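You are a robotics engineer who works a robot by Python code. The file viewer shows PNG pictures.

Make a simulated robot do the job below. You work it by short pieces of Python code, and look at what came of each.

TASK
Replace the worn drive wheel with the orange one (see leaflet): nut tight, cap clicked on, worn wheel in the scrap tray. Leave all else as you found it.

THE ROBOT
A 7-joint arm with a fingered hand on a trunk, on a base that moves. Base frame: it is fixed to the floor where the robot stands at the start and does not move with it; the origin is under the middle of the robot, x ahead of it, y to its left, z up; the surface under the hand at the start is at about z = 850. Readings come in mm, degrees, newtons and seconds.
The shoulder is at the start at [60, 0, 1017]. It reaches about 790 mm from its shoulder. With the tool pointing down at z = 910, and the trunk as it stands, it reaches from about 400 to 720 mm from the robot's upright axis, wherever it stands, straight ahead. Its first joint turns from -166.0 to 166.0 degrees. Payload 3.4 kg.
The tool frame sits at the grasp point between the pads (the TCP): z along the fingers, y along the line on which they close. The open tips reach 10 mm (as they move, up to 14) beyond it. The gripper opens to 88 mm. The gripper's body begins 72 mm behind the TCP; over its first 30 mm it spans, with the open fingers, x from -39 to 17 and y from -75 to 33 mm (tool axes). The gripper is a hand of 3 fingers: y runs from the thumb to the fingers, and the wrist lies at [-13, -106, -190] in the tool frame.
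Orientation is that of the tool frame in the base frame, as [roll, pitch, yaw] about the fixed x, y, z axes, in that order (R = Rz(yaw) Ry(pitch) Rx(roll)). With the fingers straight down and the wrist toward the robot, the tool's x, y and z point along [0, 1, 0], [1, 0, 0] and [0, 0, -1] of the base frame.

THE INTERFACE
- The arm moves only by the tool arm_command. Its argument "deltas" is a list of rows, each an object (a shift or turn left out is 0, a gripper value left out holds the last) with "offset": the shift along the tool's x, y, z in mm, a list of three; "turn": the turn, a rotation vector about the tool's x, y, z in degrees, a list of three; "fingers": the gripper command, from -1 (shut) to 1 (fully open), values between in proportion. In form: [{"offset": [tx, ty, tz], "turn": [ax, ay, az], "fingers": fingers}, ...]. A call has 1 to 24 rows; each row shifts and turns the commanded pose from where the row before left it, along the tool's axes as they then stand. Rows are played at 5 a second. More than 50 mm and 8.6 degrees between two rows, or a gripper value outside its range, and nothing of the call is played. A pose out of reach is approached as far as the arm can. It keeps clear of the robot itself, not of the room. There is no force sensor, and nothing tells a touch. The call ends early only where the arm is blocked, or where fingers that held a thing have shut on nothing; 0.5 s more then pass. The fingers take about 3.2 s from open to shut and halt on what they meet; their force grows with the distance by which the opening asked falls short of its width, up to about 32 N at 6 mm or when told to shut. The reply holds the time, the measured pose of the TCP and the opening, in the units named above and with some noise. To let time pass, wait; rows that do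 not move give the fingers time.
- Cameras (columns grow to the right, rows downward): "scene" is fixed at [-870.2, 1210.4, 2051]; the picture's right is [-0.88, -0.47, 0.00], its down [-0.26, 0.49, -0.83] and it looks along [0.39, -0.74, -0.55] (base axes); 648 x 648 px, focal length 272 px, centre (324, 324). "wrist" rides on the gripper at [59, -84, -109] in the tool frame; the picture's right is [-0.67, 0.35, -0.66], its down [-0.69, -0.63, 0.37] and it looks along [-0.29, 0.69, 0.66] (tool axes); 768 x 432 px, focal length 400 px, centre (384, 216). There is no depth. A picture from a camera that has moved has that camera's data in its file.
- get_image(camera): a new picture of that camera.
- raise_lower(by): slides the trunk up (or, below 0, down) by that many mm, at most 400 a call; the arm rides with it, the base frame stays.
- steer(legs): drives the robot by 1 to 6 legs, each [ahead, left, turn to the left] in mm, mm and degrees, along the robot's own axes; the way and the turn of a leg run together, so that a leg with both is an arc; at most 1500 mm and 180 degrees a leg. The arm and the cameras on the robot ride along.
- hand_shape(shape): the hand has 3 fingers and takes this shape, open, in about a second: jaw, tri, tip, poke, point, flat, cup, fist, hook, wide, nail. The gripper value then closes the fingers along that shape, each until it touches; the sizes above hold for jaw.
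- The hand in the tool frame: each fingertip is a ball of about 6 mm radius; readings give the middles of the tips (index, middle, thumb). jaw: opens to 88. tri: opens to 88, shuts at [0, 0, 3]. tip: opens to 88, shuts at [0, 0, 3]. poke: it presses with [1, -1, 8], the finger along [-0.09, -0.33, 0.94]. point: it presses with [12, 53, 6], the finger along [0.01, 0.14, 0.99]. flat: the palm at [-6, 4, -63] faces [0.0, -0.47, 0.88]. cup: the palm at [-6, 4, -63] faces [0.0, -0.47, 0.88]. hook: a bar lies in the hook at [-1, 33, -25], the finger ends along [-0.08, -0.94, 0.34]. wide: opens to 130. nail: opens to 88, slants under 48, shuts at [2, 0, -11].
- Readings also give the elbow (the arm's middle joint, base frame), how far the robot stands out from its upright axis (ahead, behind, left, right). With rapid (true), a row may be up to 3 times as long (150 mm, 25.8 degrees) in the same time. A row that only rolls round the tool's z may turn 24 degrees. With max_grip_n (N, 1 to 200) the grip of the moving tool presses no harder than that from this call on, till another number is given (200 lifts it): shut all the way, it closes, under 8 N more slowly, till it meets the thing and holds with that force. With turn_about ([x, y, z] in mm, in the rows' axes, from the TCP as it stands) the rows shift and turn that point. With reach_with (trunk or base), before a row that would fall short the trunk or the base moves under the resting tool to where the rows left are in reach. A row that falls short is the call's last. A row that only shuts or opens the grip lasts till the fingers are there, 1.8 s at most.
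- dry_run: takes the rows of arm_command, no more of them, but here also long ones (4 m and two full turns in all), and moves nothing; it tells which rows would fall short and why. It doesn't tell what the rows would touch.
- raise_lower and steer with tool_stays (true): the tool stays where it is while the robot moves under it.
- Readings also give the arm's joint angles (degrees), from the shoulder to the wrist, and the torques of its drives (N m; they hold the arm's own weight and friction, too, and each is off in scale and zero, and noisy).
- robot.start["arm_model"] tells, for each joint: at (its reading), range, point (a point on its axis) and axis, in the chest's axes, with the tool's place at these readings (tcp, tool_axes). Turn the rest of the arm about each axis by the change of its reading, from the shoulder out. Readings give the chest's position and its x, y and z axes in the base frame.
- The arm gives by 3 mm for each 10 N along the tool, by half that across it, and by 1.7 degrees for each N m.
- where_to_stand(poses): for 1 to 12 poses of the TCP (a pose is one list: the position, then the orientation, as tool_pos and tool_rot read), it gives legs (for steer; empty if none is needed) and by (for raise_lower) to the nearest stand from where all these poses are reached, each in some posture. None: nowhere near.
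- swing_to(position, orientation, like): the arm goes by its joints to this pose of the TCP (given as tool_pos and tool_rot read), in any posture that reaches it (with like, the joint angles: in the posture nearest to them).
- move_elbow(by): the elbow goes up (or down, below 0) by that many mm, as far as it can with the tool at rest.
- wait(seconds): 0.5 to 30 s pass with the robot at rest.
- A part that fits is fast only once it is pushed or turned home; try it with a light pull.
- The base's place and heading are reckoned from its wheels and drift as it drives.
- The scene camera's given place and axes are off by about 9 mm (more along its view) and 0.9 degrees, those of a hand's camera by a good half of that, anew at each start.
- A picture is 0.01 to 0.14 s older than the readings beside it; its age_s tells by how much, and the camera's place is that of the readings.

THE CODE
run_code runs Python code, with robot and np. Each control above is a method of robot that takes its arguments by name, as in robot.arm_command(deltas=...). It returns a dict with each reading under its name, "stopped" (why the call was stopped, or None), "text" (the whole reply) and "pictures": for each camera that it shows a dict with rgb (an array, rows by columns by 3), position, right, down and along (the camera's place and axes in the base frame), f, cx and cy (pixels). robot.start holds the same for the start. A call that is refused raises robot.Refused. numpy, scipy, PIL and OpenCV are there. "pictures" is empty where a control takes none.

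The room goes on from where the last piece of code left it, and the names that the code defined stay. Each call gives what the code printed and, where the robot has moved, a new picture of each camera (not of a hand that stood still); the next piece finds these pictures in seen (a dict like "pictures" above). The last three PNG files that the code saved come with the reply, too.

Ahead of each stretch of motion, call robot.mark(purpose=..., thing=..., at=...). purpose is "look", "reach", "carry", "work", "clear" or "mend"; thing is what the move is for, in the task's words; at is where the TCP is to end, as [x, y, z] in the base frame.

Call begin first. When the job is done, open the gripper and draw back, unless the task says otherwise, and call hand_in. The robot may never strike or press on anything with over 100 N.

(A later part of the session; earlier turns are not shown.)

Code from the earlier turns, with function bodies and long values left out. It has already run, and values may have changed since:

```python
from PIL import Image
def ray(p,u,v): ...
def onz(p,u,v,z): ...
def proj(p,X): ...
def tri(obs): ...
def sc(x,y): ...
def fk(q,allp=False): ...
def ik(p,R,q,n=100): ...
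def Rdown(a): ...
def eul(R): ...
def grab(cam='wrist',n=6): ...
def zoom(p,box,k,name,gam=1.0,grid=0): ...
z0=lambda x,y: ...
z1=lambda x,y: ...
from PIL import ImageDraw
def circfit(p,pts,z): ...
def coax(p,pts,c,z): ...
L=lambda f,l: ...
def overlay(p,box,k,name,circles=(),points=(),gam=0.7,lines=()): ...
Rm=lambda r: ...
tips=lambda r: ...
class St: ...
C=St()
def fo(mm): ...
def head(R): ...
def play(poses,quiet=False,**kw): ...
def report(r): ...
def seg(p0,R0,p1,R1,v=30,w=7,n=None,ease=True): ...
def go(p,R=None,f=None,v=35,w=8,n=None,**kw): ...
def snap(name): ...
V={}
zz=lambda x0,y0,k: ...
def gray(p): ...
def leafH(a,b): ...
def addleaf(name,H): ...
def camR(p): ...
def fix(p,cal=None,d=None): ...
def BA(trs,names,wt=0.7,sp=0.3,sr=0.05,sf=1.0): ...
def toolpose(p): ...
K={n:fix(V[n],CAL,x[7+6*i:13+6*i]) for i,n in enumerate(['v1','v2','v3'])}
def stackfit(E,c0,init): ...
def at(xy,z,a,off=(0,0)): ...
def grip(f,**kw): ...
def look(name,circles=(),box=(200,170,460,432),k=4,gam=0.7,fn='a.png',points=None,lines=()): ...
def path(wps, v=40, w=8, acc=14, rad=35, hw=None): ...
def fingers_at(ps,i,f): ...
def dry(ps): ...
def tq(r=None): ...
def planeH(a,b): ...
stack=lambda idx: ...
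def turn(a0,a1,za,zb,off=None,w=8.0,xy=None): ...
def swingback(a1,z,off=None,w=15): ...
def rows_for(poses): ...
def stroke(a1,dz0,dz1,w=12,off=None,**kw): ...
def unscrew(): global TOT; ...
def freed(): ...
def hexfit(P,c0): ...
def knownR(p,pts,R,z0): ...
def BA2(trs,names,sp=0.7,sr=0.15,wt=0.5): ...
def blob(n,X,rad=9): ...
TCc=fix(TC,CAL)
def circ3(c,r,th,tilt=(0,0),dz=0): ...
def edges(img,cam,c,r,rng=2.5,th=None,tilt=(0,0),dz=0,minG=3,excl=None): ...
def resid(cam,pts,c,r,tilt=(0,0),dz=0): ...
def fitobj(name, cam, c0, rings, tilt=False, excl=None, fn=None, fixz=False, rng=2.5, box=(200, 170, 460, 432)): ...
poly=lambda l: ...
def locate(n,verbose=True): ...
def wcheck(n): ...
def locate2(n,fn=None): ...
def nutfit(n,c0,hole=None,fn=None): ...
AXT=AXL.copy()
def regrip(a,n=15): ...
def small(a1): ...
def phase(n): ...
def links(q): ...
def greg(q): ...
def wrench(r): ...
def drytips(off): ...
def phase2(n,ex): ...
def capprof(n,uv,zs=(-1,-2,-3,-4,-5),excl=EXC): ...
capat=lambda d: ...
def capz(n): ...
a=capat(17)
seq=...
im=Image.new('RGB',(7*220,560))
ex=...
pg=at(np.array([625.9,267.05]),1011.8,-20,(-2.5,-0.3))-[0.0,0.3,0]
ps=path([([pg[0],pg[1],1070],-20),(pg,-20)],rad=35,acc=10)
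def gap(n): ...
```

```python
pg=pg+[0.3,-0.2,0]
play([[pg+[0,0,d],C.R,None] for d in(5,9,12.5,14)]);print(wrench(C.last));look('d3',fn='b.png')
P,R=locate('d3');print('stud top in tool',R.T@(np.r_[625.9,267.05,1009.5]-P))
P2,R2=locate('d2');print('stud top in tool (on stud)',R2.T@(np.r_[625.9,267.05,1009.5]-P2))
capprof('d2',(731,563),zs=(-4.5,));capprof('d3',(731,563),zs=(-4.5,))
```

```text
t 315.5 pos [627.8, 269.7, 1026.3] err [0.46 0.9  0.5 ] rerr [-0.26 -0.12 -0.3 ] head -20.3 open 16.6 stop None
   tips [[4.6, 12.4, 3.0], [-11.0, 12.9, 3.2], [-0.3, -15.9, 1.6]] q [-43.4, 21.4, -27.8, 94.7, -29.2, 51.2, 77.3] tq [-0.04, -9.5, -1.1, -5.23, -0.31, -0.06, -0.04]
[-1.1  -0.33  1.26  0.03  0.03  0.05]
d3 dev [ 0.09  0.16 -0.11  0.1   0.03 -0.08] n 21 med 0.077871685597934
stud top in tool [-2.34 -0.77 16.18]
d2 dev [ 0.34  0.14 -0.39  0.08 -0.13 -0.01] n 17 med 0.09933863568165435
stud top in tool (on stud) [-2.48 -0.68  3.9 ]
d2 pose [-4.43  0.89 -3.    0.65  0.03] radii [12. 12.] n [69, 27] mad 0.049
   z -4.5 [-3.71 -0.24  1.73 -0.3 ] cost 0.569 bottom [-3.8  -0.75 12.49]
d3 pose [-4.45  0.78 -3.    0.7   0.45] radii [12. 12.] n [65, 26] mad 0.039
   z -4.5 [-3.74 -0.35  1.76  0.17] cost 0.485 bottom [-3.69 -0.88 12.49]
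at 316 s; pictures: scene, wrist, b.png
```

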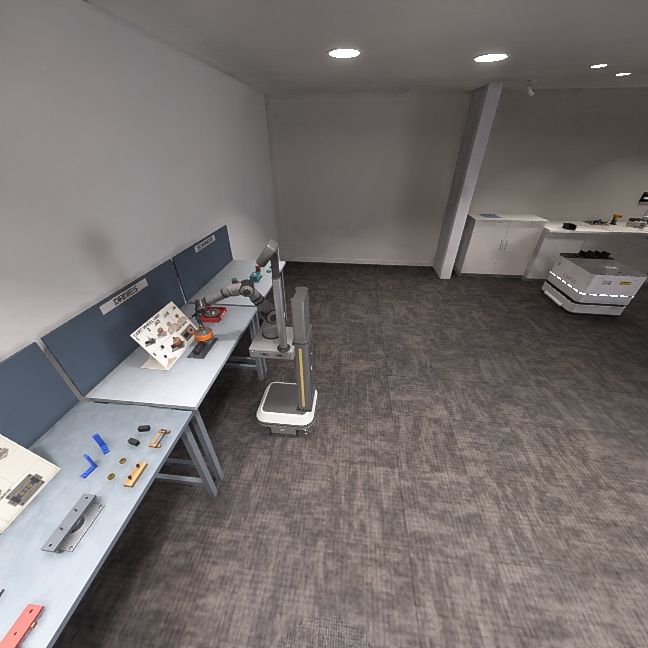

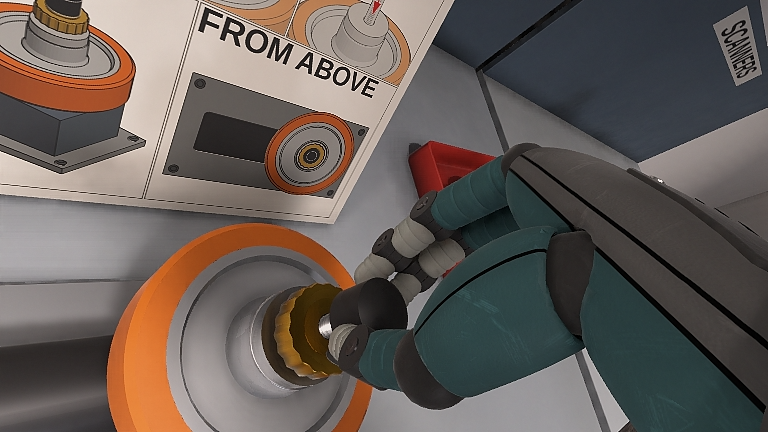

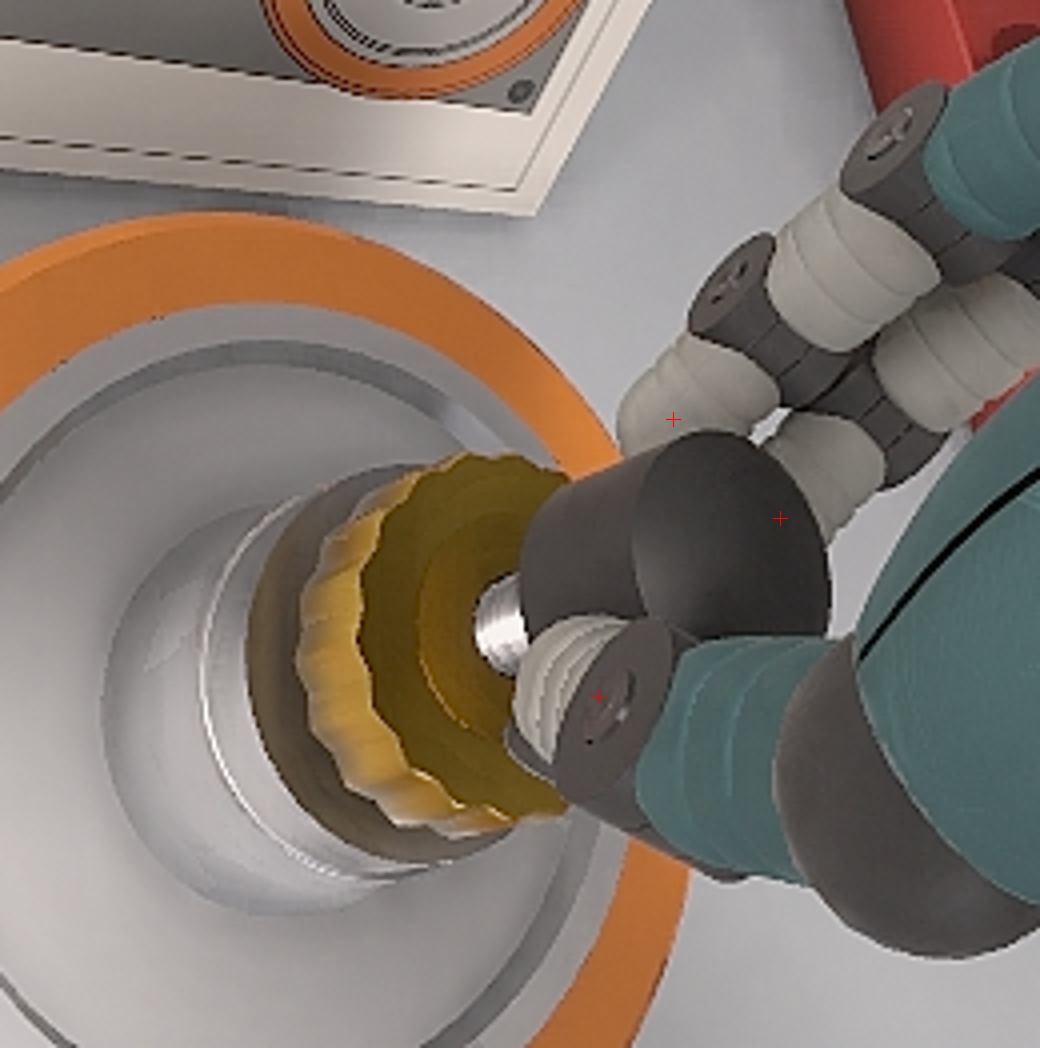

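```python
pg=pg+C.R@[0.4,0,0]
play([[pg+[0,0,d],C.R,None] for d in(12.7,11.2,9.7,8,5.5,3)]);w=wrench(C.last);print(w)
assert w[2]>-5
play([[pg+[0,0,d],C.R,None] for d in(0.5,-2,-4.5,-7,-9.3)]);print(wrench(C.last));look('d4',fn='c.png');gap('d4')
play([[pg+[0,0,d],C.R,None] for d in(-6.5,-3.8,-2.0)]);print(wrench(C.last));look('d5',fn='b.png');gap('d5')
```

```text
t 317.1 pos [629.1, 267.9, 1015.2] err [ 1.63 -1.27  0.4 ] rerr [-0.26 -0.12 -0.3 ] head -20.3 open 16.5 stop None
   tips [[4.6, 12.4, 3.0], [-9.1, 12.8, 3.6], [-0.9, -15.9, 2.0]] q [-43.3, 22.3, -27.8, 95.6, -29.4, 49.6, 78.3] tq [-0.05, -8.63, -1.27, -4.8, -0.34, -0.2, 0.06]
[ 0.58  0.27 -0.76 -0.02 -0.02 -0.05]
t 318.4 pos [628.6, 270.0, 1008.5] err [1.13 0.83 6.  ] rerr [-0.01 -0.32 -0.1 ] head -20.1 open 16.1 stop None
   tips [[4.2, 11.0, 2.9], [-10.0, 12.7, 3.1], [-0.3, -15.7, 1.6]] q [-43.4, 23.0, -27.9, 96.2, -29.7, 48.3, 79.2] tq [0.44, -3.17, -0.09, 0.22, 0.71, 0.72, -0.13]
[ -1.32  -1.42 -13.53   0.01   0.04  -0.04]
d4 cap edge 332.57 nut edge 315.55 gap px 17.02
t 319.3 pos [628.6, 269.8, 1010.3] err [1.13 0.63 0.5 ] rerr [-0.16 -0.15 -0.2 ] head -20.2 open 14.9 stop None
   tips [[3.2, 12.2, 2.8], [-10.0, 12.7, 3.1], [-0.3, -15.7, 1.6]] q [-43.5, 22.7, -27.9, 96.2, -29.6, 48.8, 78.9] tq [0.03, -8.78, -1.18, -3.61, -0.06, 0.66, -0.08]
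[-3.72 -2.2  -0.19  0.03  0.02 -0.04]
d5 cap edge 331.27 nut edge 314.25 gap px 17.02
at 319 s; pictures: scene, wrist, c.png, b.png
```

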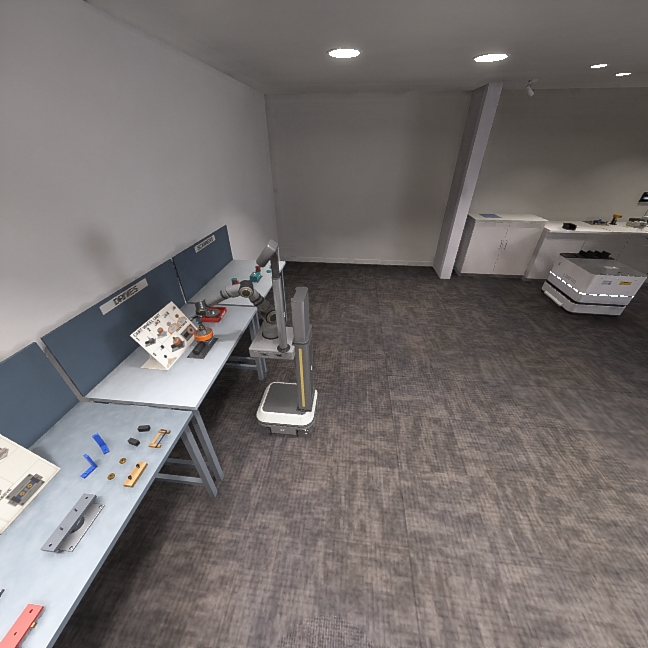

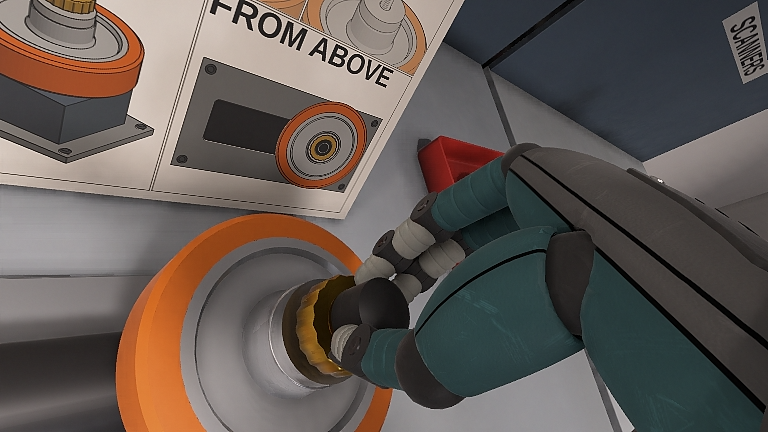

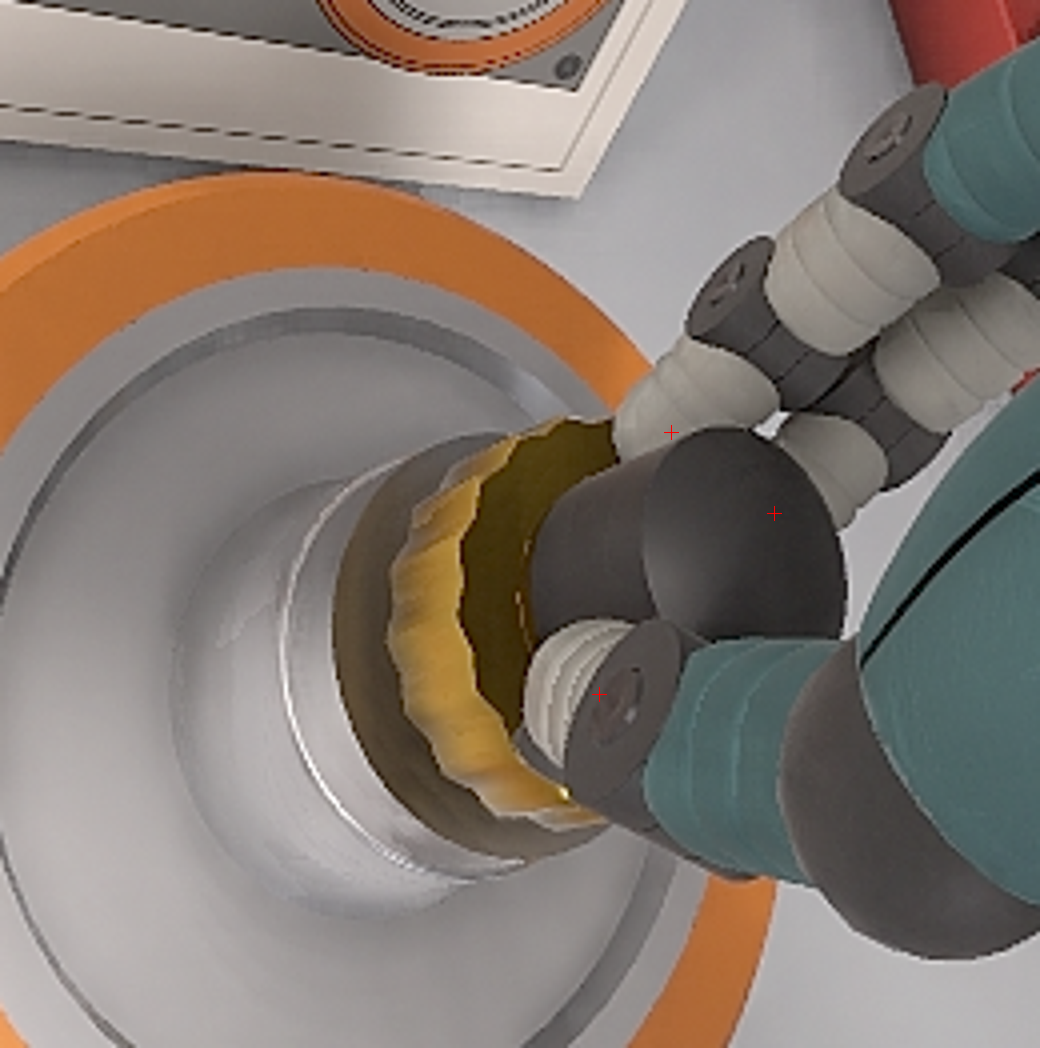

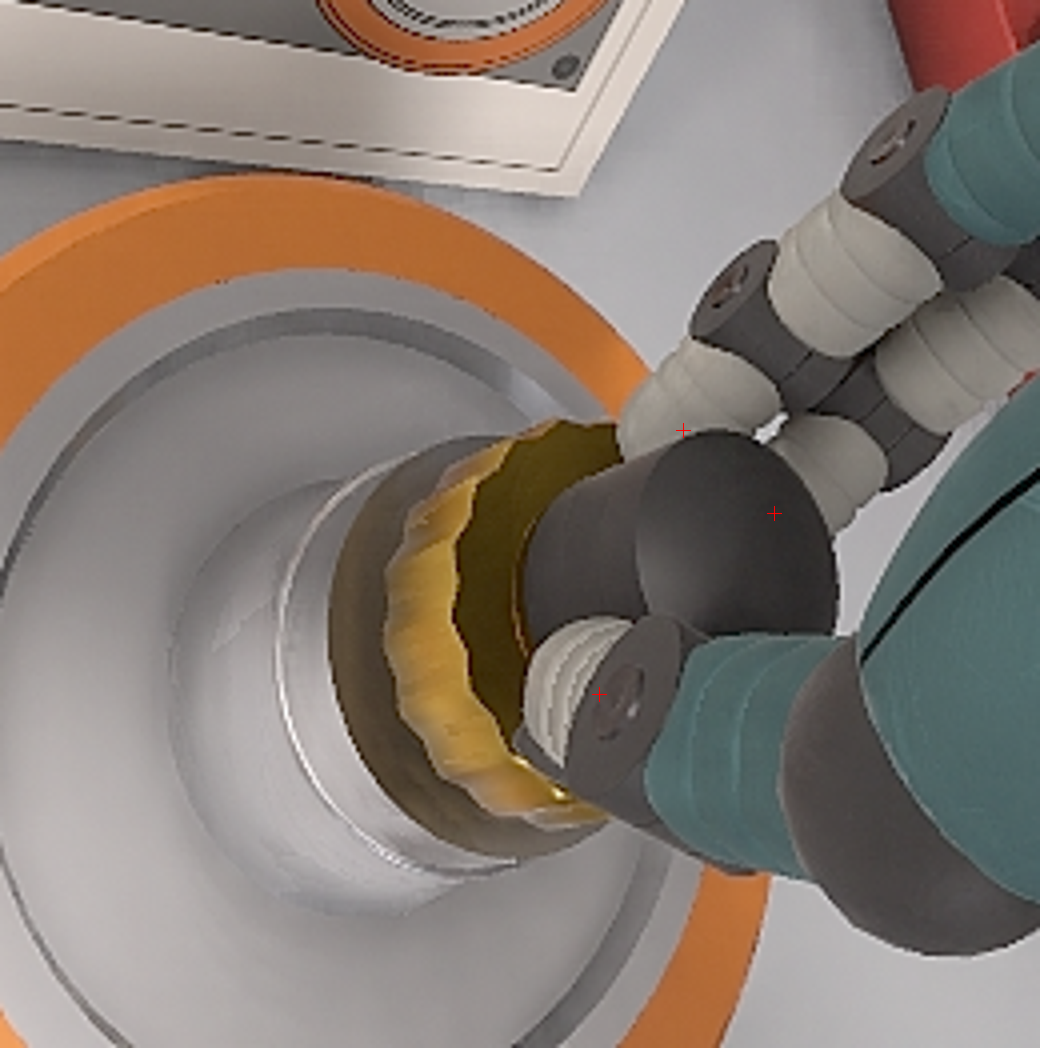

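```python
play([[pg+[0.3,0.2,-0.7],C.R,None]]);print(wrench(C.last));look('d6',fn='b.png');gap('d6')
def strip(seq):
    im=Image.new('RGB',(len(seq)*220,560))
    for i,(n,u,v) in enumerate(seq):
        t=zoom(V[n],(u-11,v-28,u+11,v+28),10,'tmp.jpg',0.55);ImageDraw.Draw(t).text((5,5),n,fill='white');im.paste(t,(i*220,0))
    im.save('a.png')
strip([('v4',324,314),('c8',328,314),('c9',332,314),('d1',329,316),('d4',332,316),('d5',331,316),('d6',331,316)])
```

```text
t 320.1 pos [628.8, 269.7, 1010.6] err [ 1.03  0.33 -0.5 ] rerr [-0.22 -0.03 -0.2 ] head -20.2 open 14.9 stop None
   tips [[3.2, 12.2, 2.8], [-8.8, 12.3, 4.0], [-0.3, -15.7, 1.6]] q [-43.4, 22.8, -27.8, 96.0, -29.6, 49.0, 78.8] tq [-0.2, -9.64, -1.05, -4.87, -0.25, 0.0, 0.02]
[-1.42 -0.19  1.03  0.02 -0.   -0.02]
d6 cap edge 330.43 nut edge 313.51 gap px 16.92
at 320 s; pictures: scene, wrist, b.png, a.png
```

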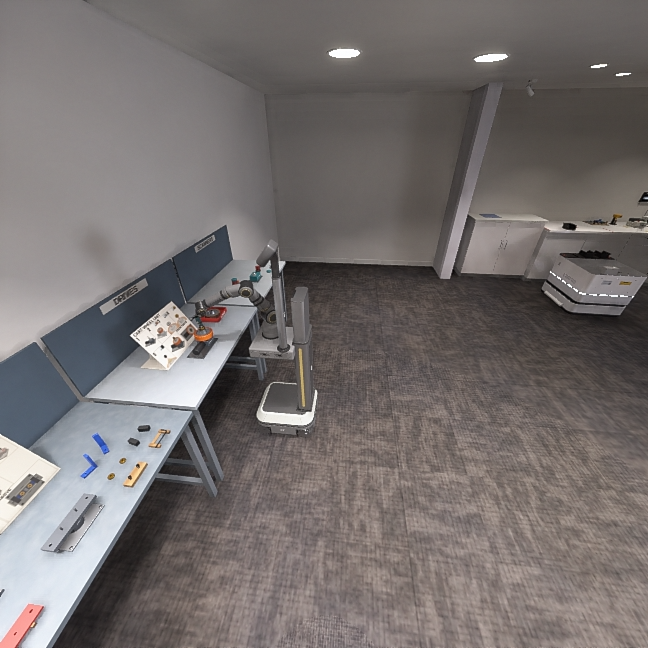

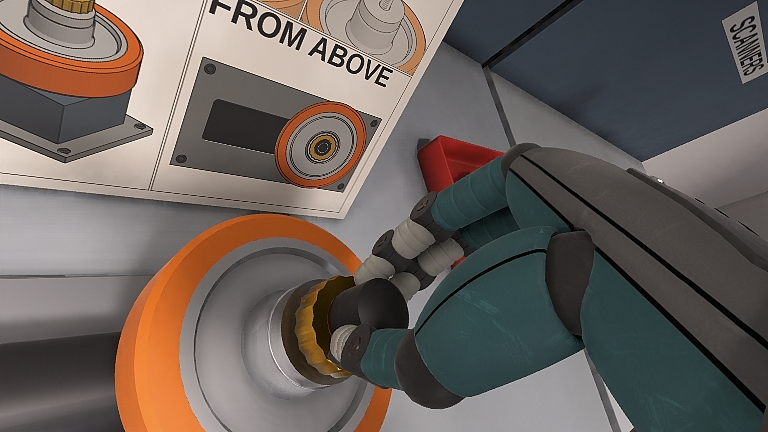

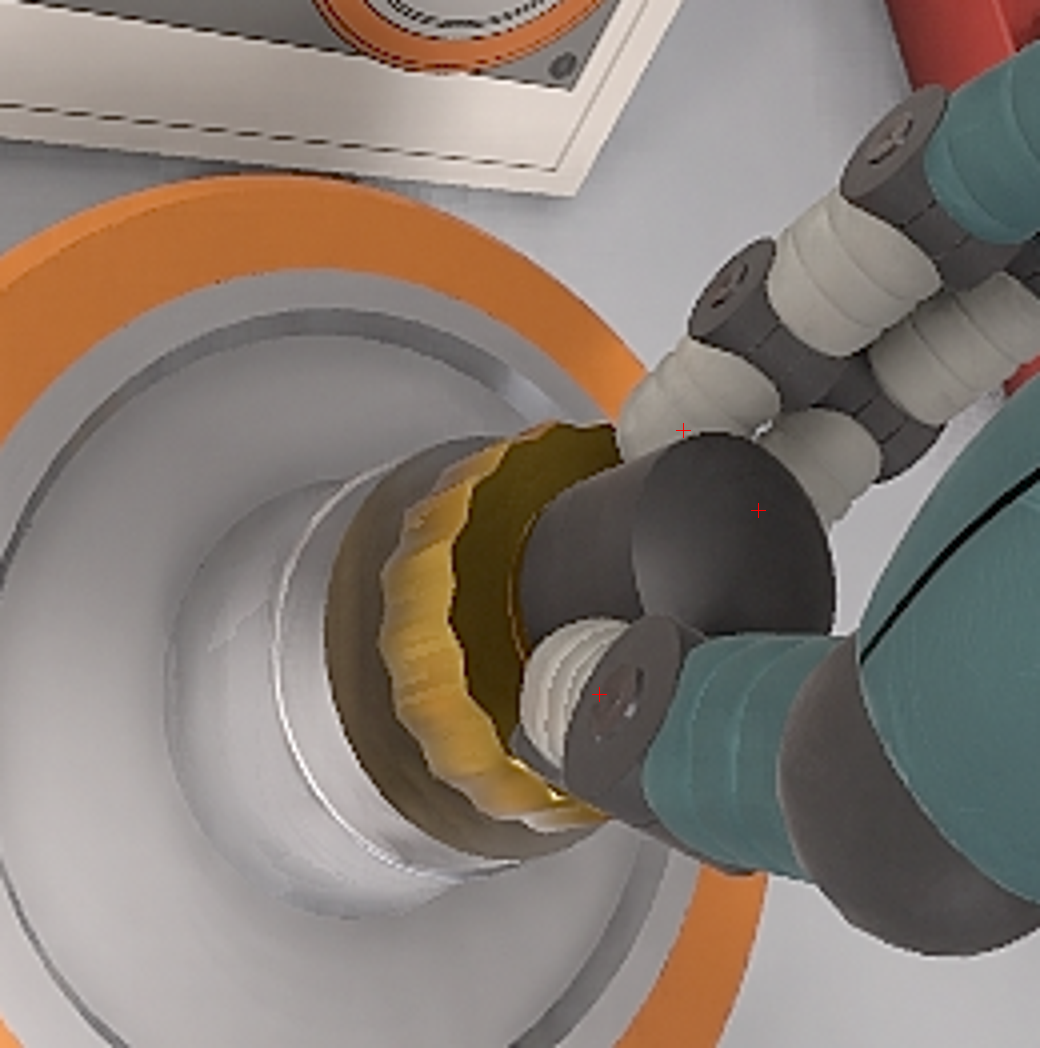

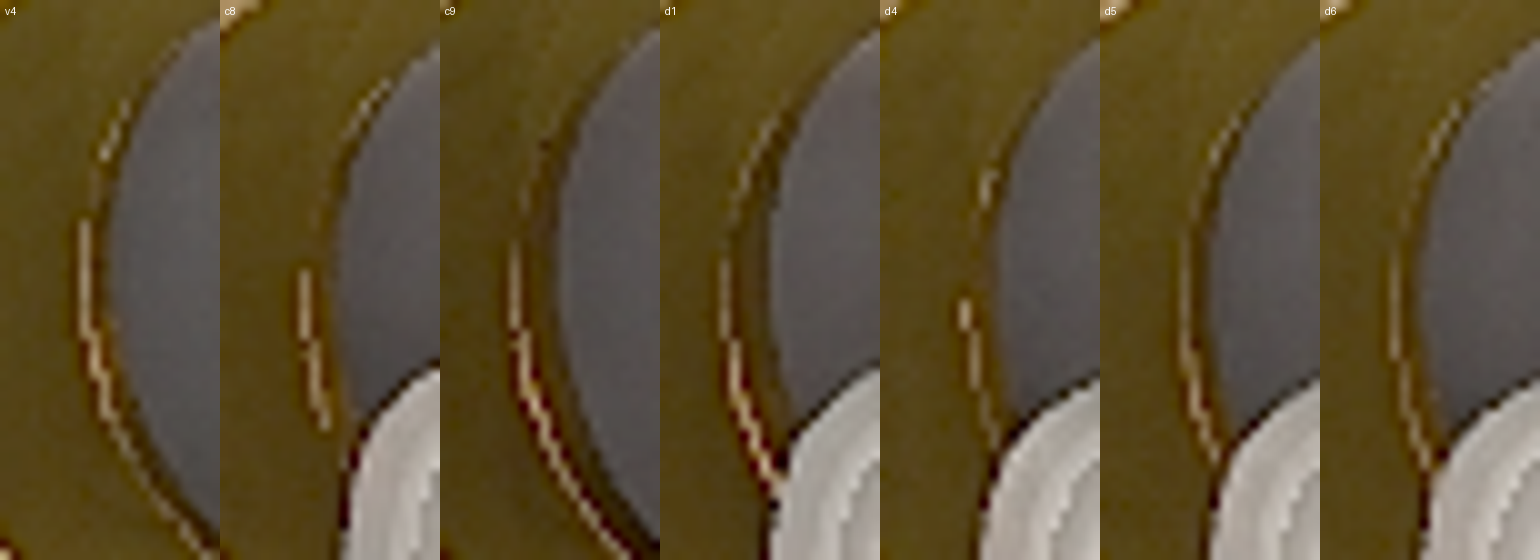

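```python
play([[pg+[0.3,0.2,0.3],C.R,None]]);w=wrench(C.last);print(w);look('d7',fn='b.png');gap('d7')
if w[2]>2:
    robot.mark(purpose="clear",thing="cap",at=[570,280,1105])
    play([[pg+[0.4,0.2,-1.8],C.R,None]])
    play([[C.p,C.R,None]],max_grip_n=4)
    grip(fo(50));look('d8',fn='c.png');gap('d8')
    strip([('v4',324,314),('c9',332,314),('d6',331,316),('d7',331,316),('d8',331,316)])
```

```text
t 320.6 pos [628.8, 269.6, 1010.8] err [ 1.03  0.23 -1.3 ] rerr [-0.22 -0.02 -0.3 ] head -20.3 open 15.8 stop None
   tips [[3.2, 12.2, 2.8], [-7.8, 12.9, 3.7], [-0.3, -15.7, 1.6]] q [-43.4, 22.8, -27.8, 95.9, -29.5, 49.0, 78.7] tq [0.4, -10.5, -1.33, -6.03, -0.33, 0.02, -0.03]
[-1.69 -0.69  3.61  0.07  0.09  0.03]
d7 cap edge 330.03 nut edge 312.96 gap px 17.07
t 321.4 pos [628.7, 269.4, 1010.5] err [0.83 0.03 0.5 ] rerr [-0.13 -0.06 -0.3 ] head -20.3 open 14.9 stop None
   tips [[5.1, 11.2, 2.9], [-8.7, 12.3, 3.9], [-0.3, -15.7, 1.6]] q [-43.4, 22.8, -27.8, 96.0, -29.6, 48.9, 78.9] tq [0.5, -9.21, -1.26, -5.39, -0.26, -0.12, 0.0]
t 322.3 pos [629.0, 269.3, 1010.6] err [ 1.13 -0.07  0.6 ] rerr [-0.13 -0.06 -0.3 ] head -20.3 open 16.7 stop None
   tips [[5.4, 12.5, 3.1], [-8.7, 12.3, 3.9], [-0.6, -16.8, 1.8]] q [-43.3, 22.8, -27.8, 96.0, -29.5, 48.9, 78.8] tq [-0.19, -8.57, -0.85, -4.69, -0.05, 0.03, -0.04]
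t 323.9 pos [628.7, 269.3, 1010.2] err [ 0.83 -0.07  0.2 ] rerr [-0.13 -0.06 -0.3 ] head -20.3 open 49.2 stop None
   tips [[5.3, 30.6, 2.5], [-8.9, 30.6, 3.0], [0.2, -32.2, 3.2]] q [-43.3, 22.9, -27.8, 96.0, -29.5, 48.9, 78.8] tq [0.06, -9.08, -1.23, -4.98, -0.28, -0.1, 0.03]
d8 cap edge 330.28 nut edge 313.18 gap px 17.09
at 324 s; pictures: scene, wrist, b.png, c.png, a.png
```

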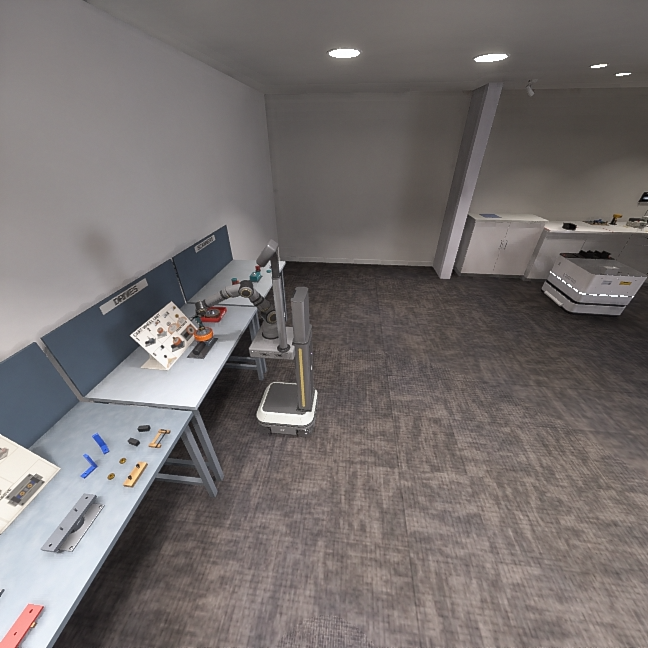

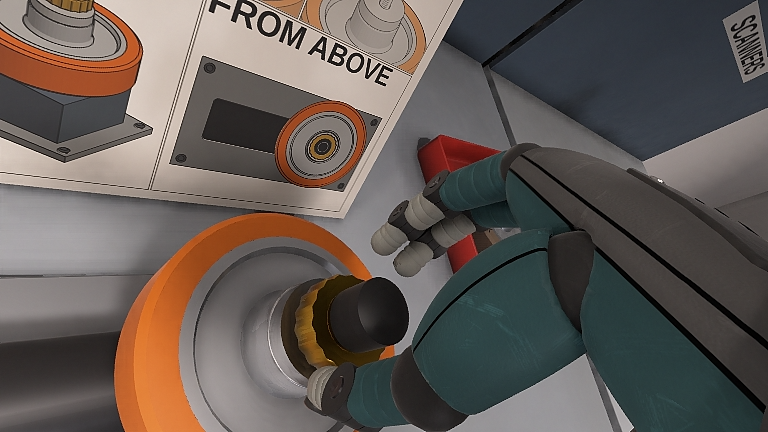

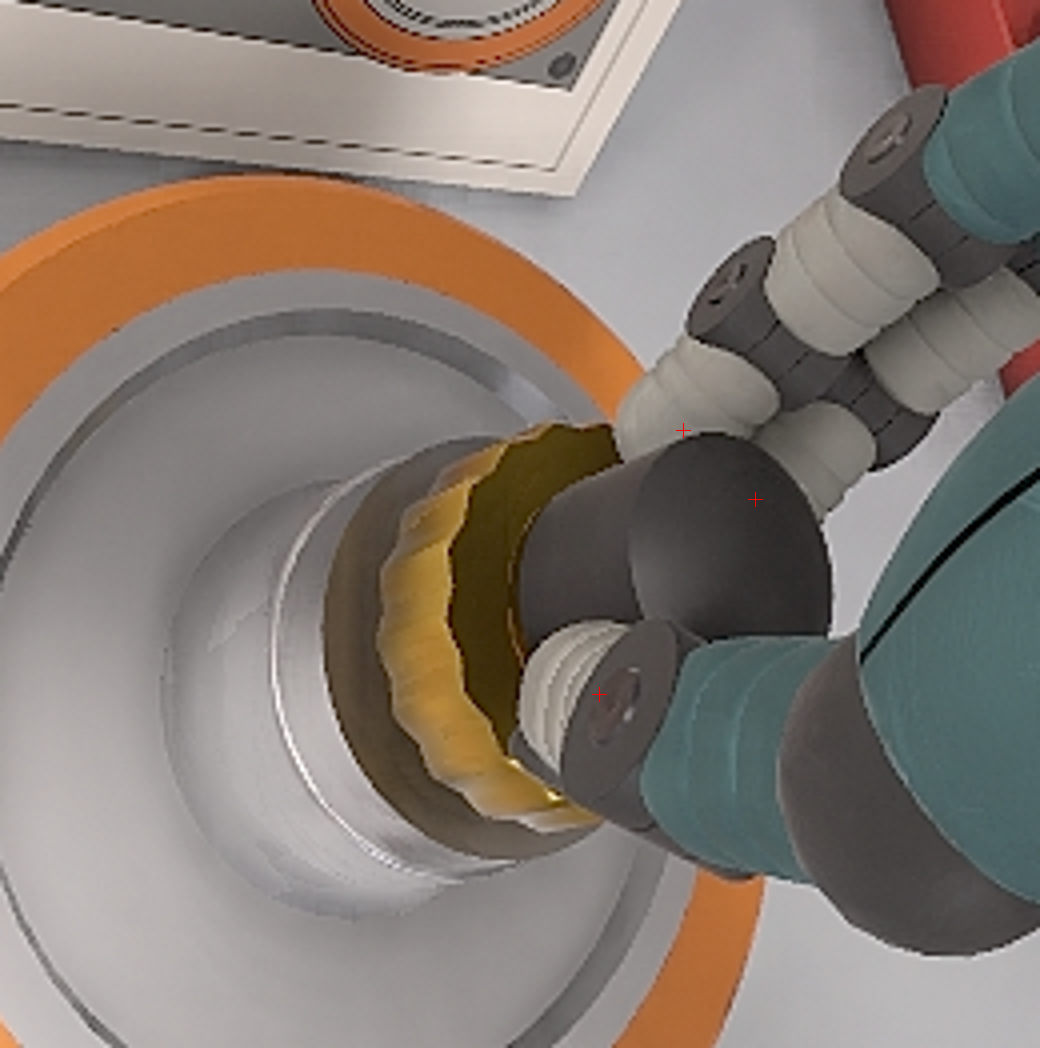

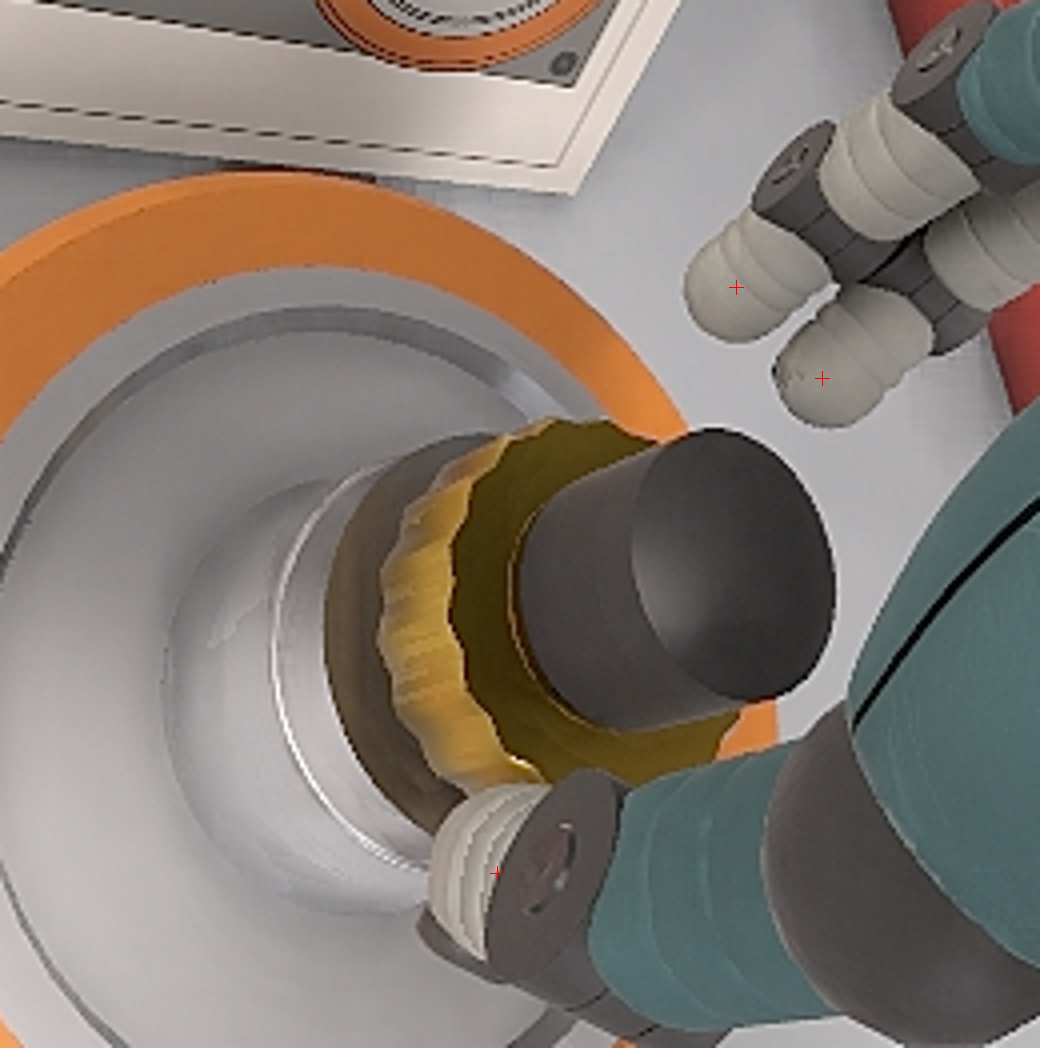

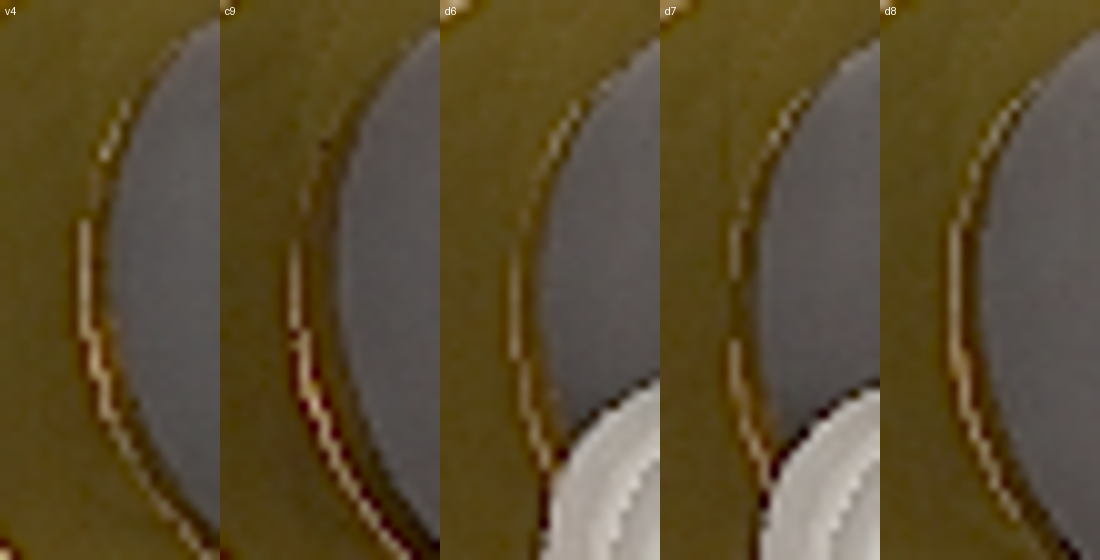

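```python
C.h=head(C.R)
ps=path([([C.p[0],C.p[1],1065],-20),([570,280,1105],-20)],rad=35);ps[0][2]=1.0
play(ps,max_grip_n=200)
look('end2',fn='a.png',box=(130,130,400,400))
im=Image.new('RGB',(1600,800));im.paste(zoom(V['end'],(230,225,330,325),8,'tmp.jpg',.6),(0,0));im.paste(zoom(V['end2'],(230,225,330,325),8,'tmp.jpg',.6),(800,0));im.save('b.png')
phase2('d8',[poly([(490,470),(650,430),(1040,400),(1040,1048),(420,1048),(420,780),(600,760),(500,700)])])
```

```text
t 325.5 pos [572.3, 279.6, 1104.2] err [ 2.3 -0.4 -0.8] rerr [-0.03 -0.09 -0.3 ] head -20.3 open 80.5 stop None
   tips [[4.6, 48.2, 1.8], [-9.1, 49.6, 2.4], [0.4, -49.9, 1.1]] q [-50.3, 9.9, -25.5, 93.7, -33.0, 66.3, 79.2] tq [-0.27, -7.68, -0.29, -5.47, -0.32, -0.04, -0.01]
d8 dev [ 0.56  0.77  0.03  0.01 -0.03  0.  ] 120 0.03627816414229912
d8 [626.24 267.59  17.97  11.04] 11.038665212428585 0.04030952173136404
at 326 s; pictures: scene, wrist, a.png, b.png
```

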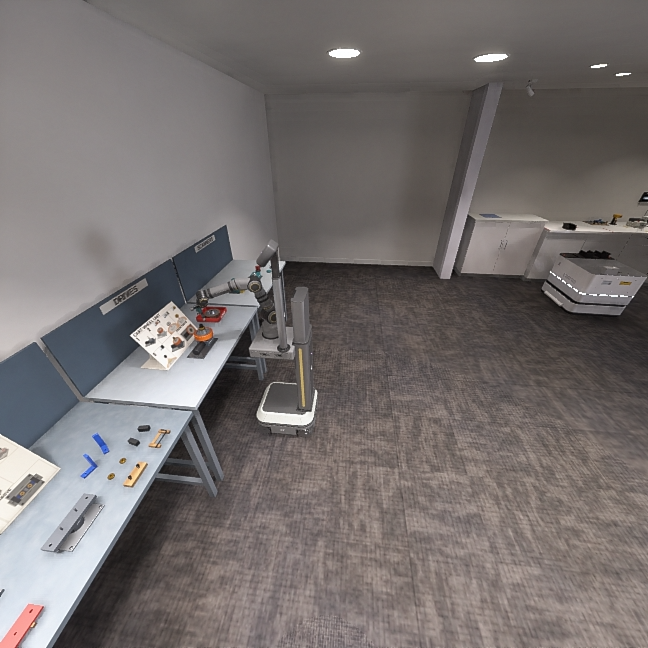

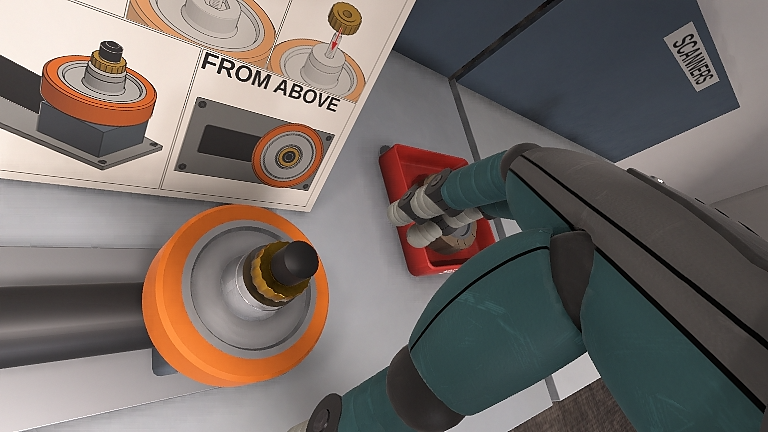

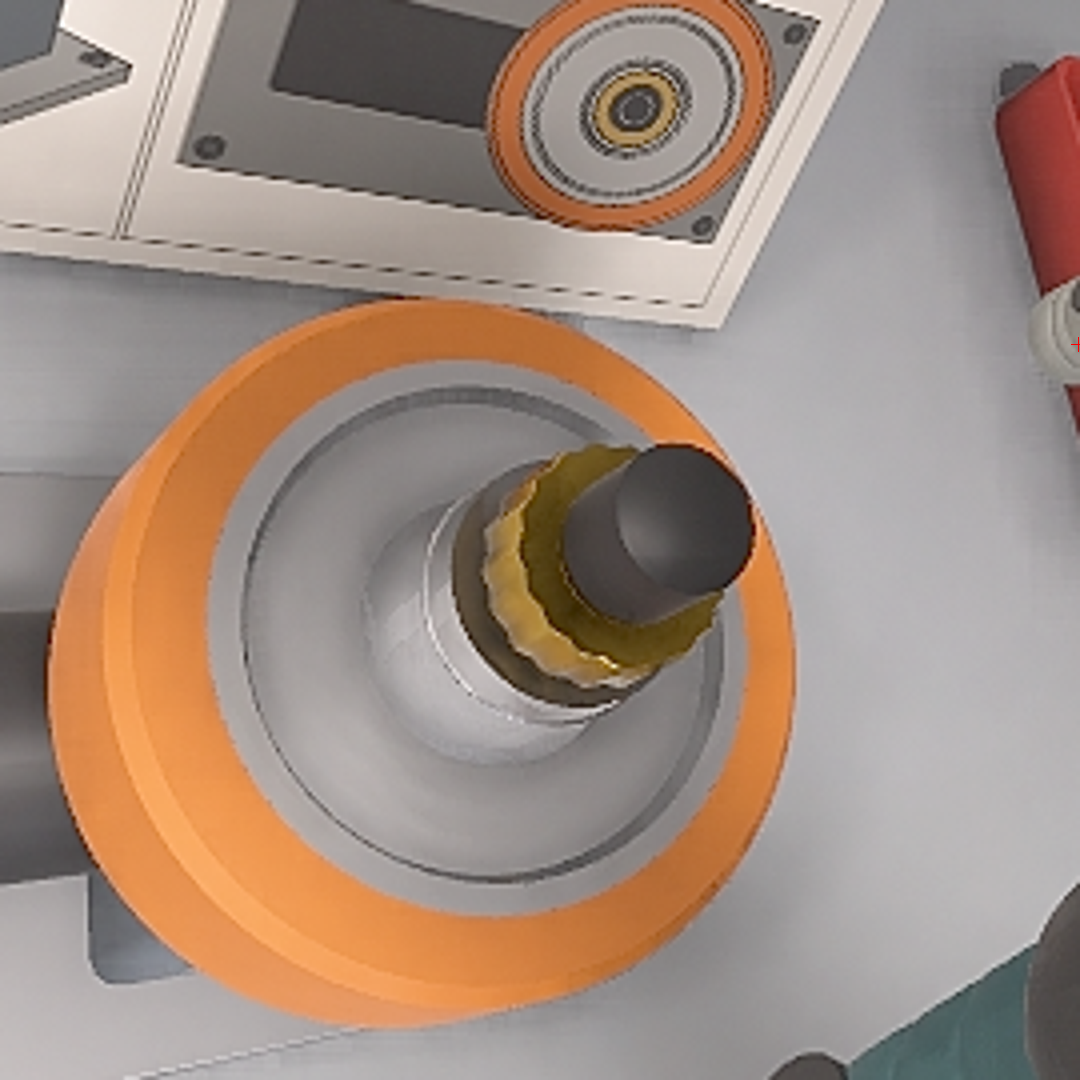

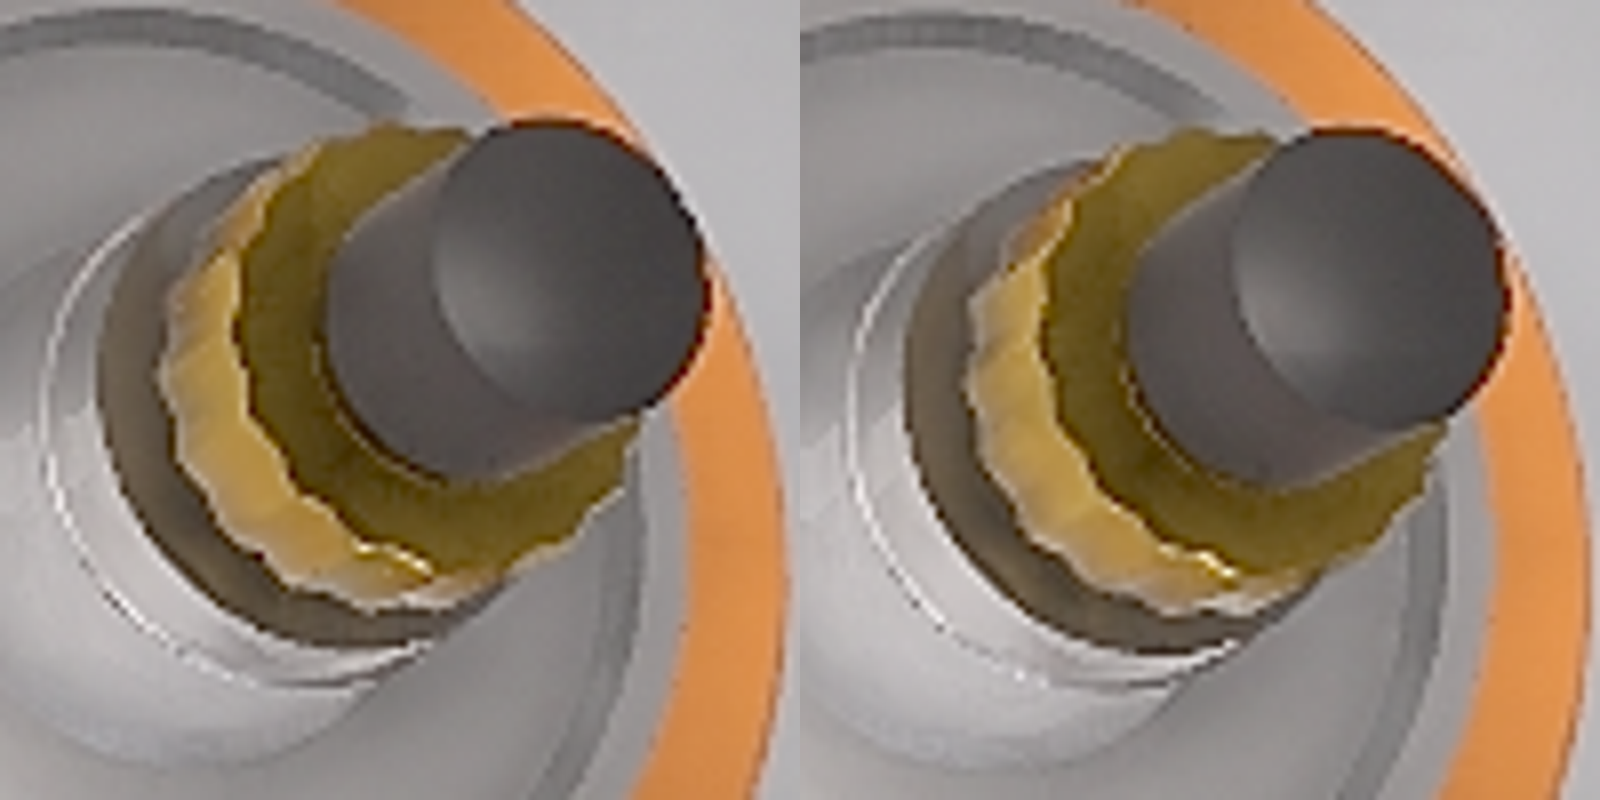

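Request:
hand_in()

```text
Handed in.
```

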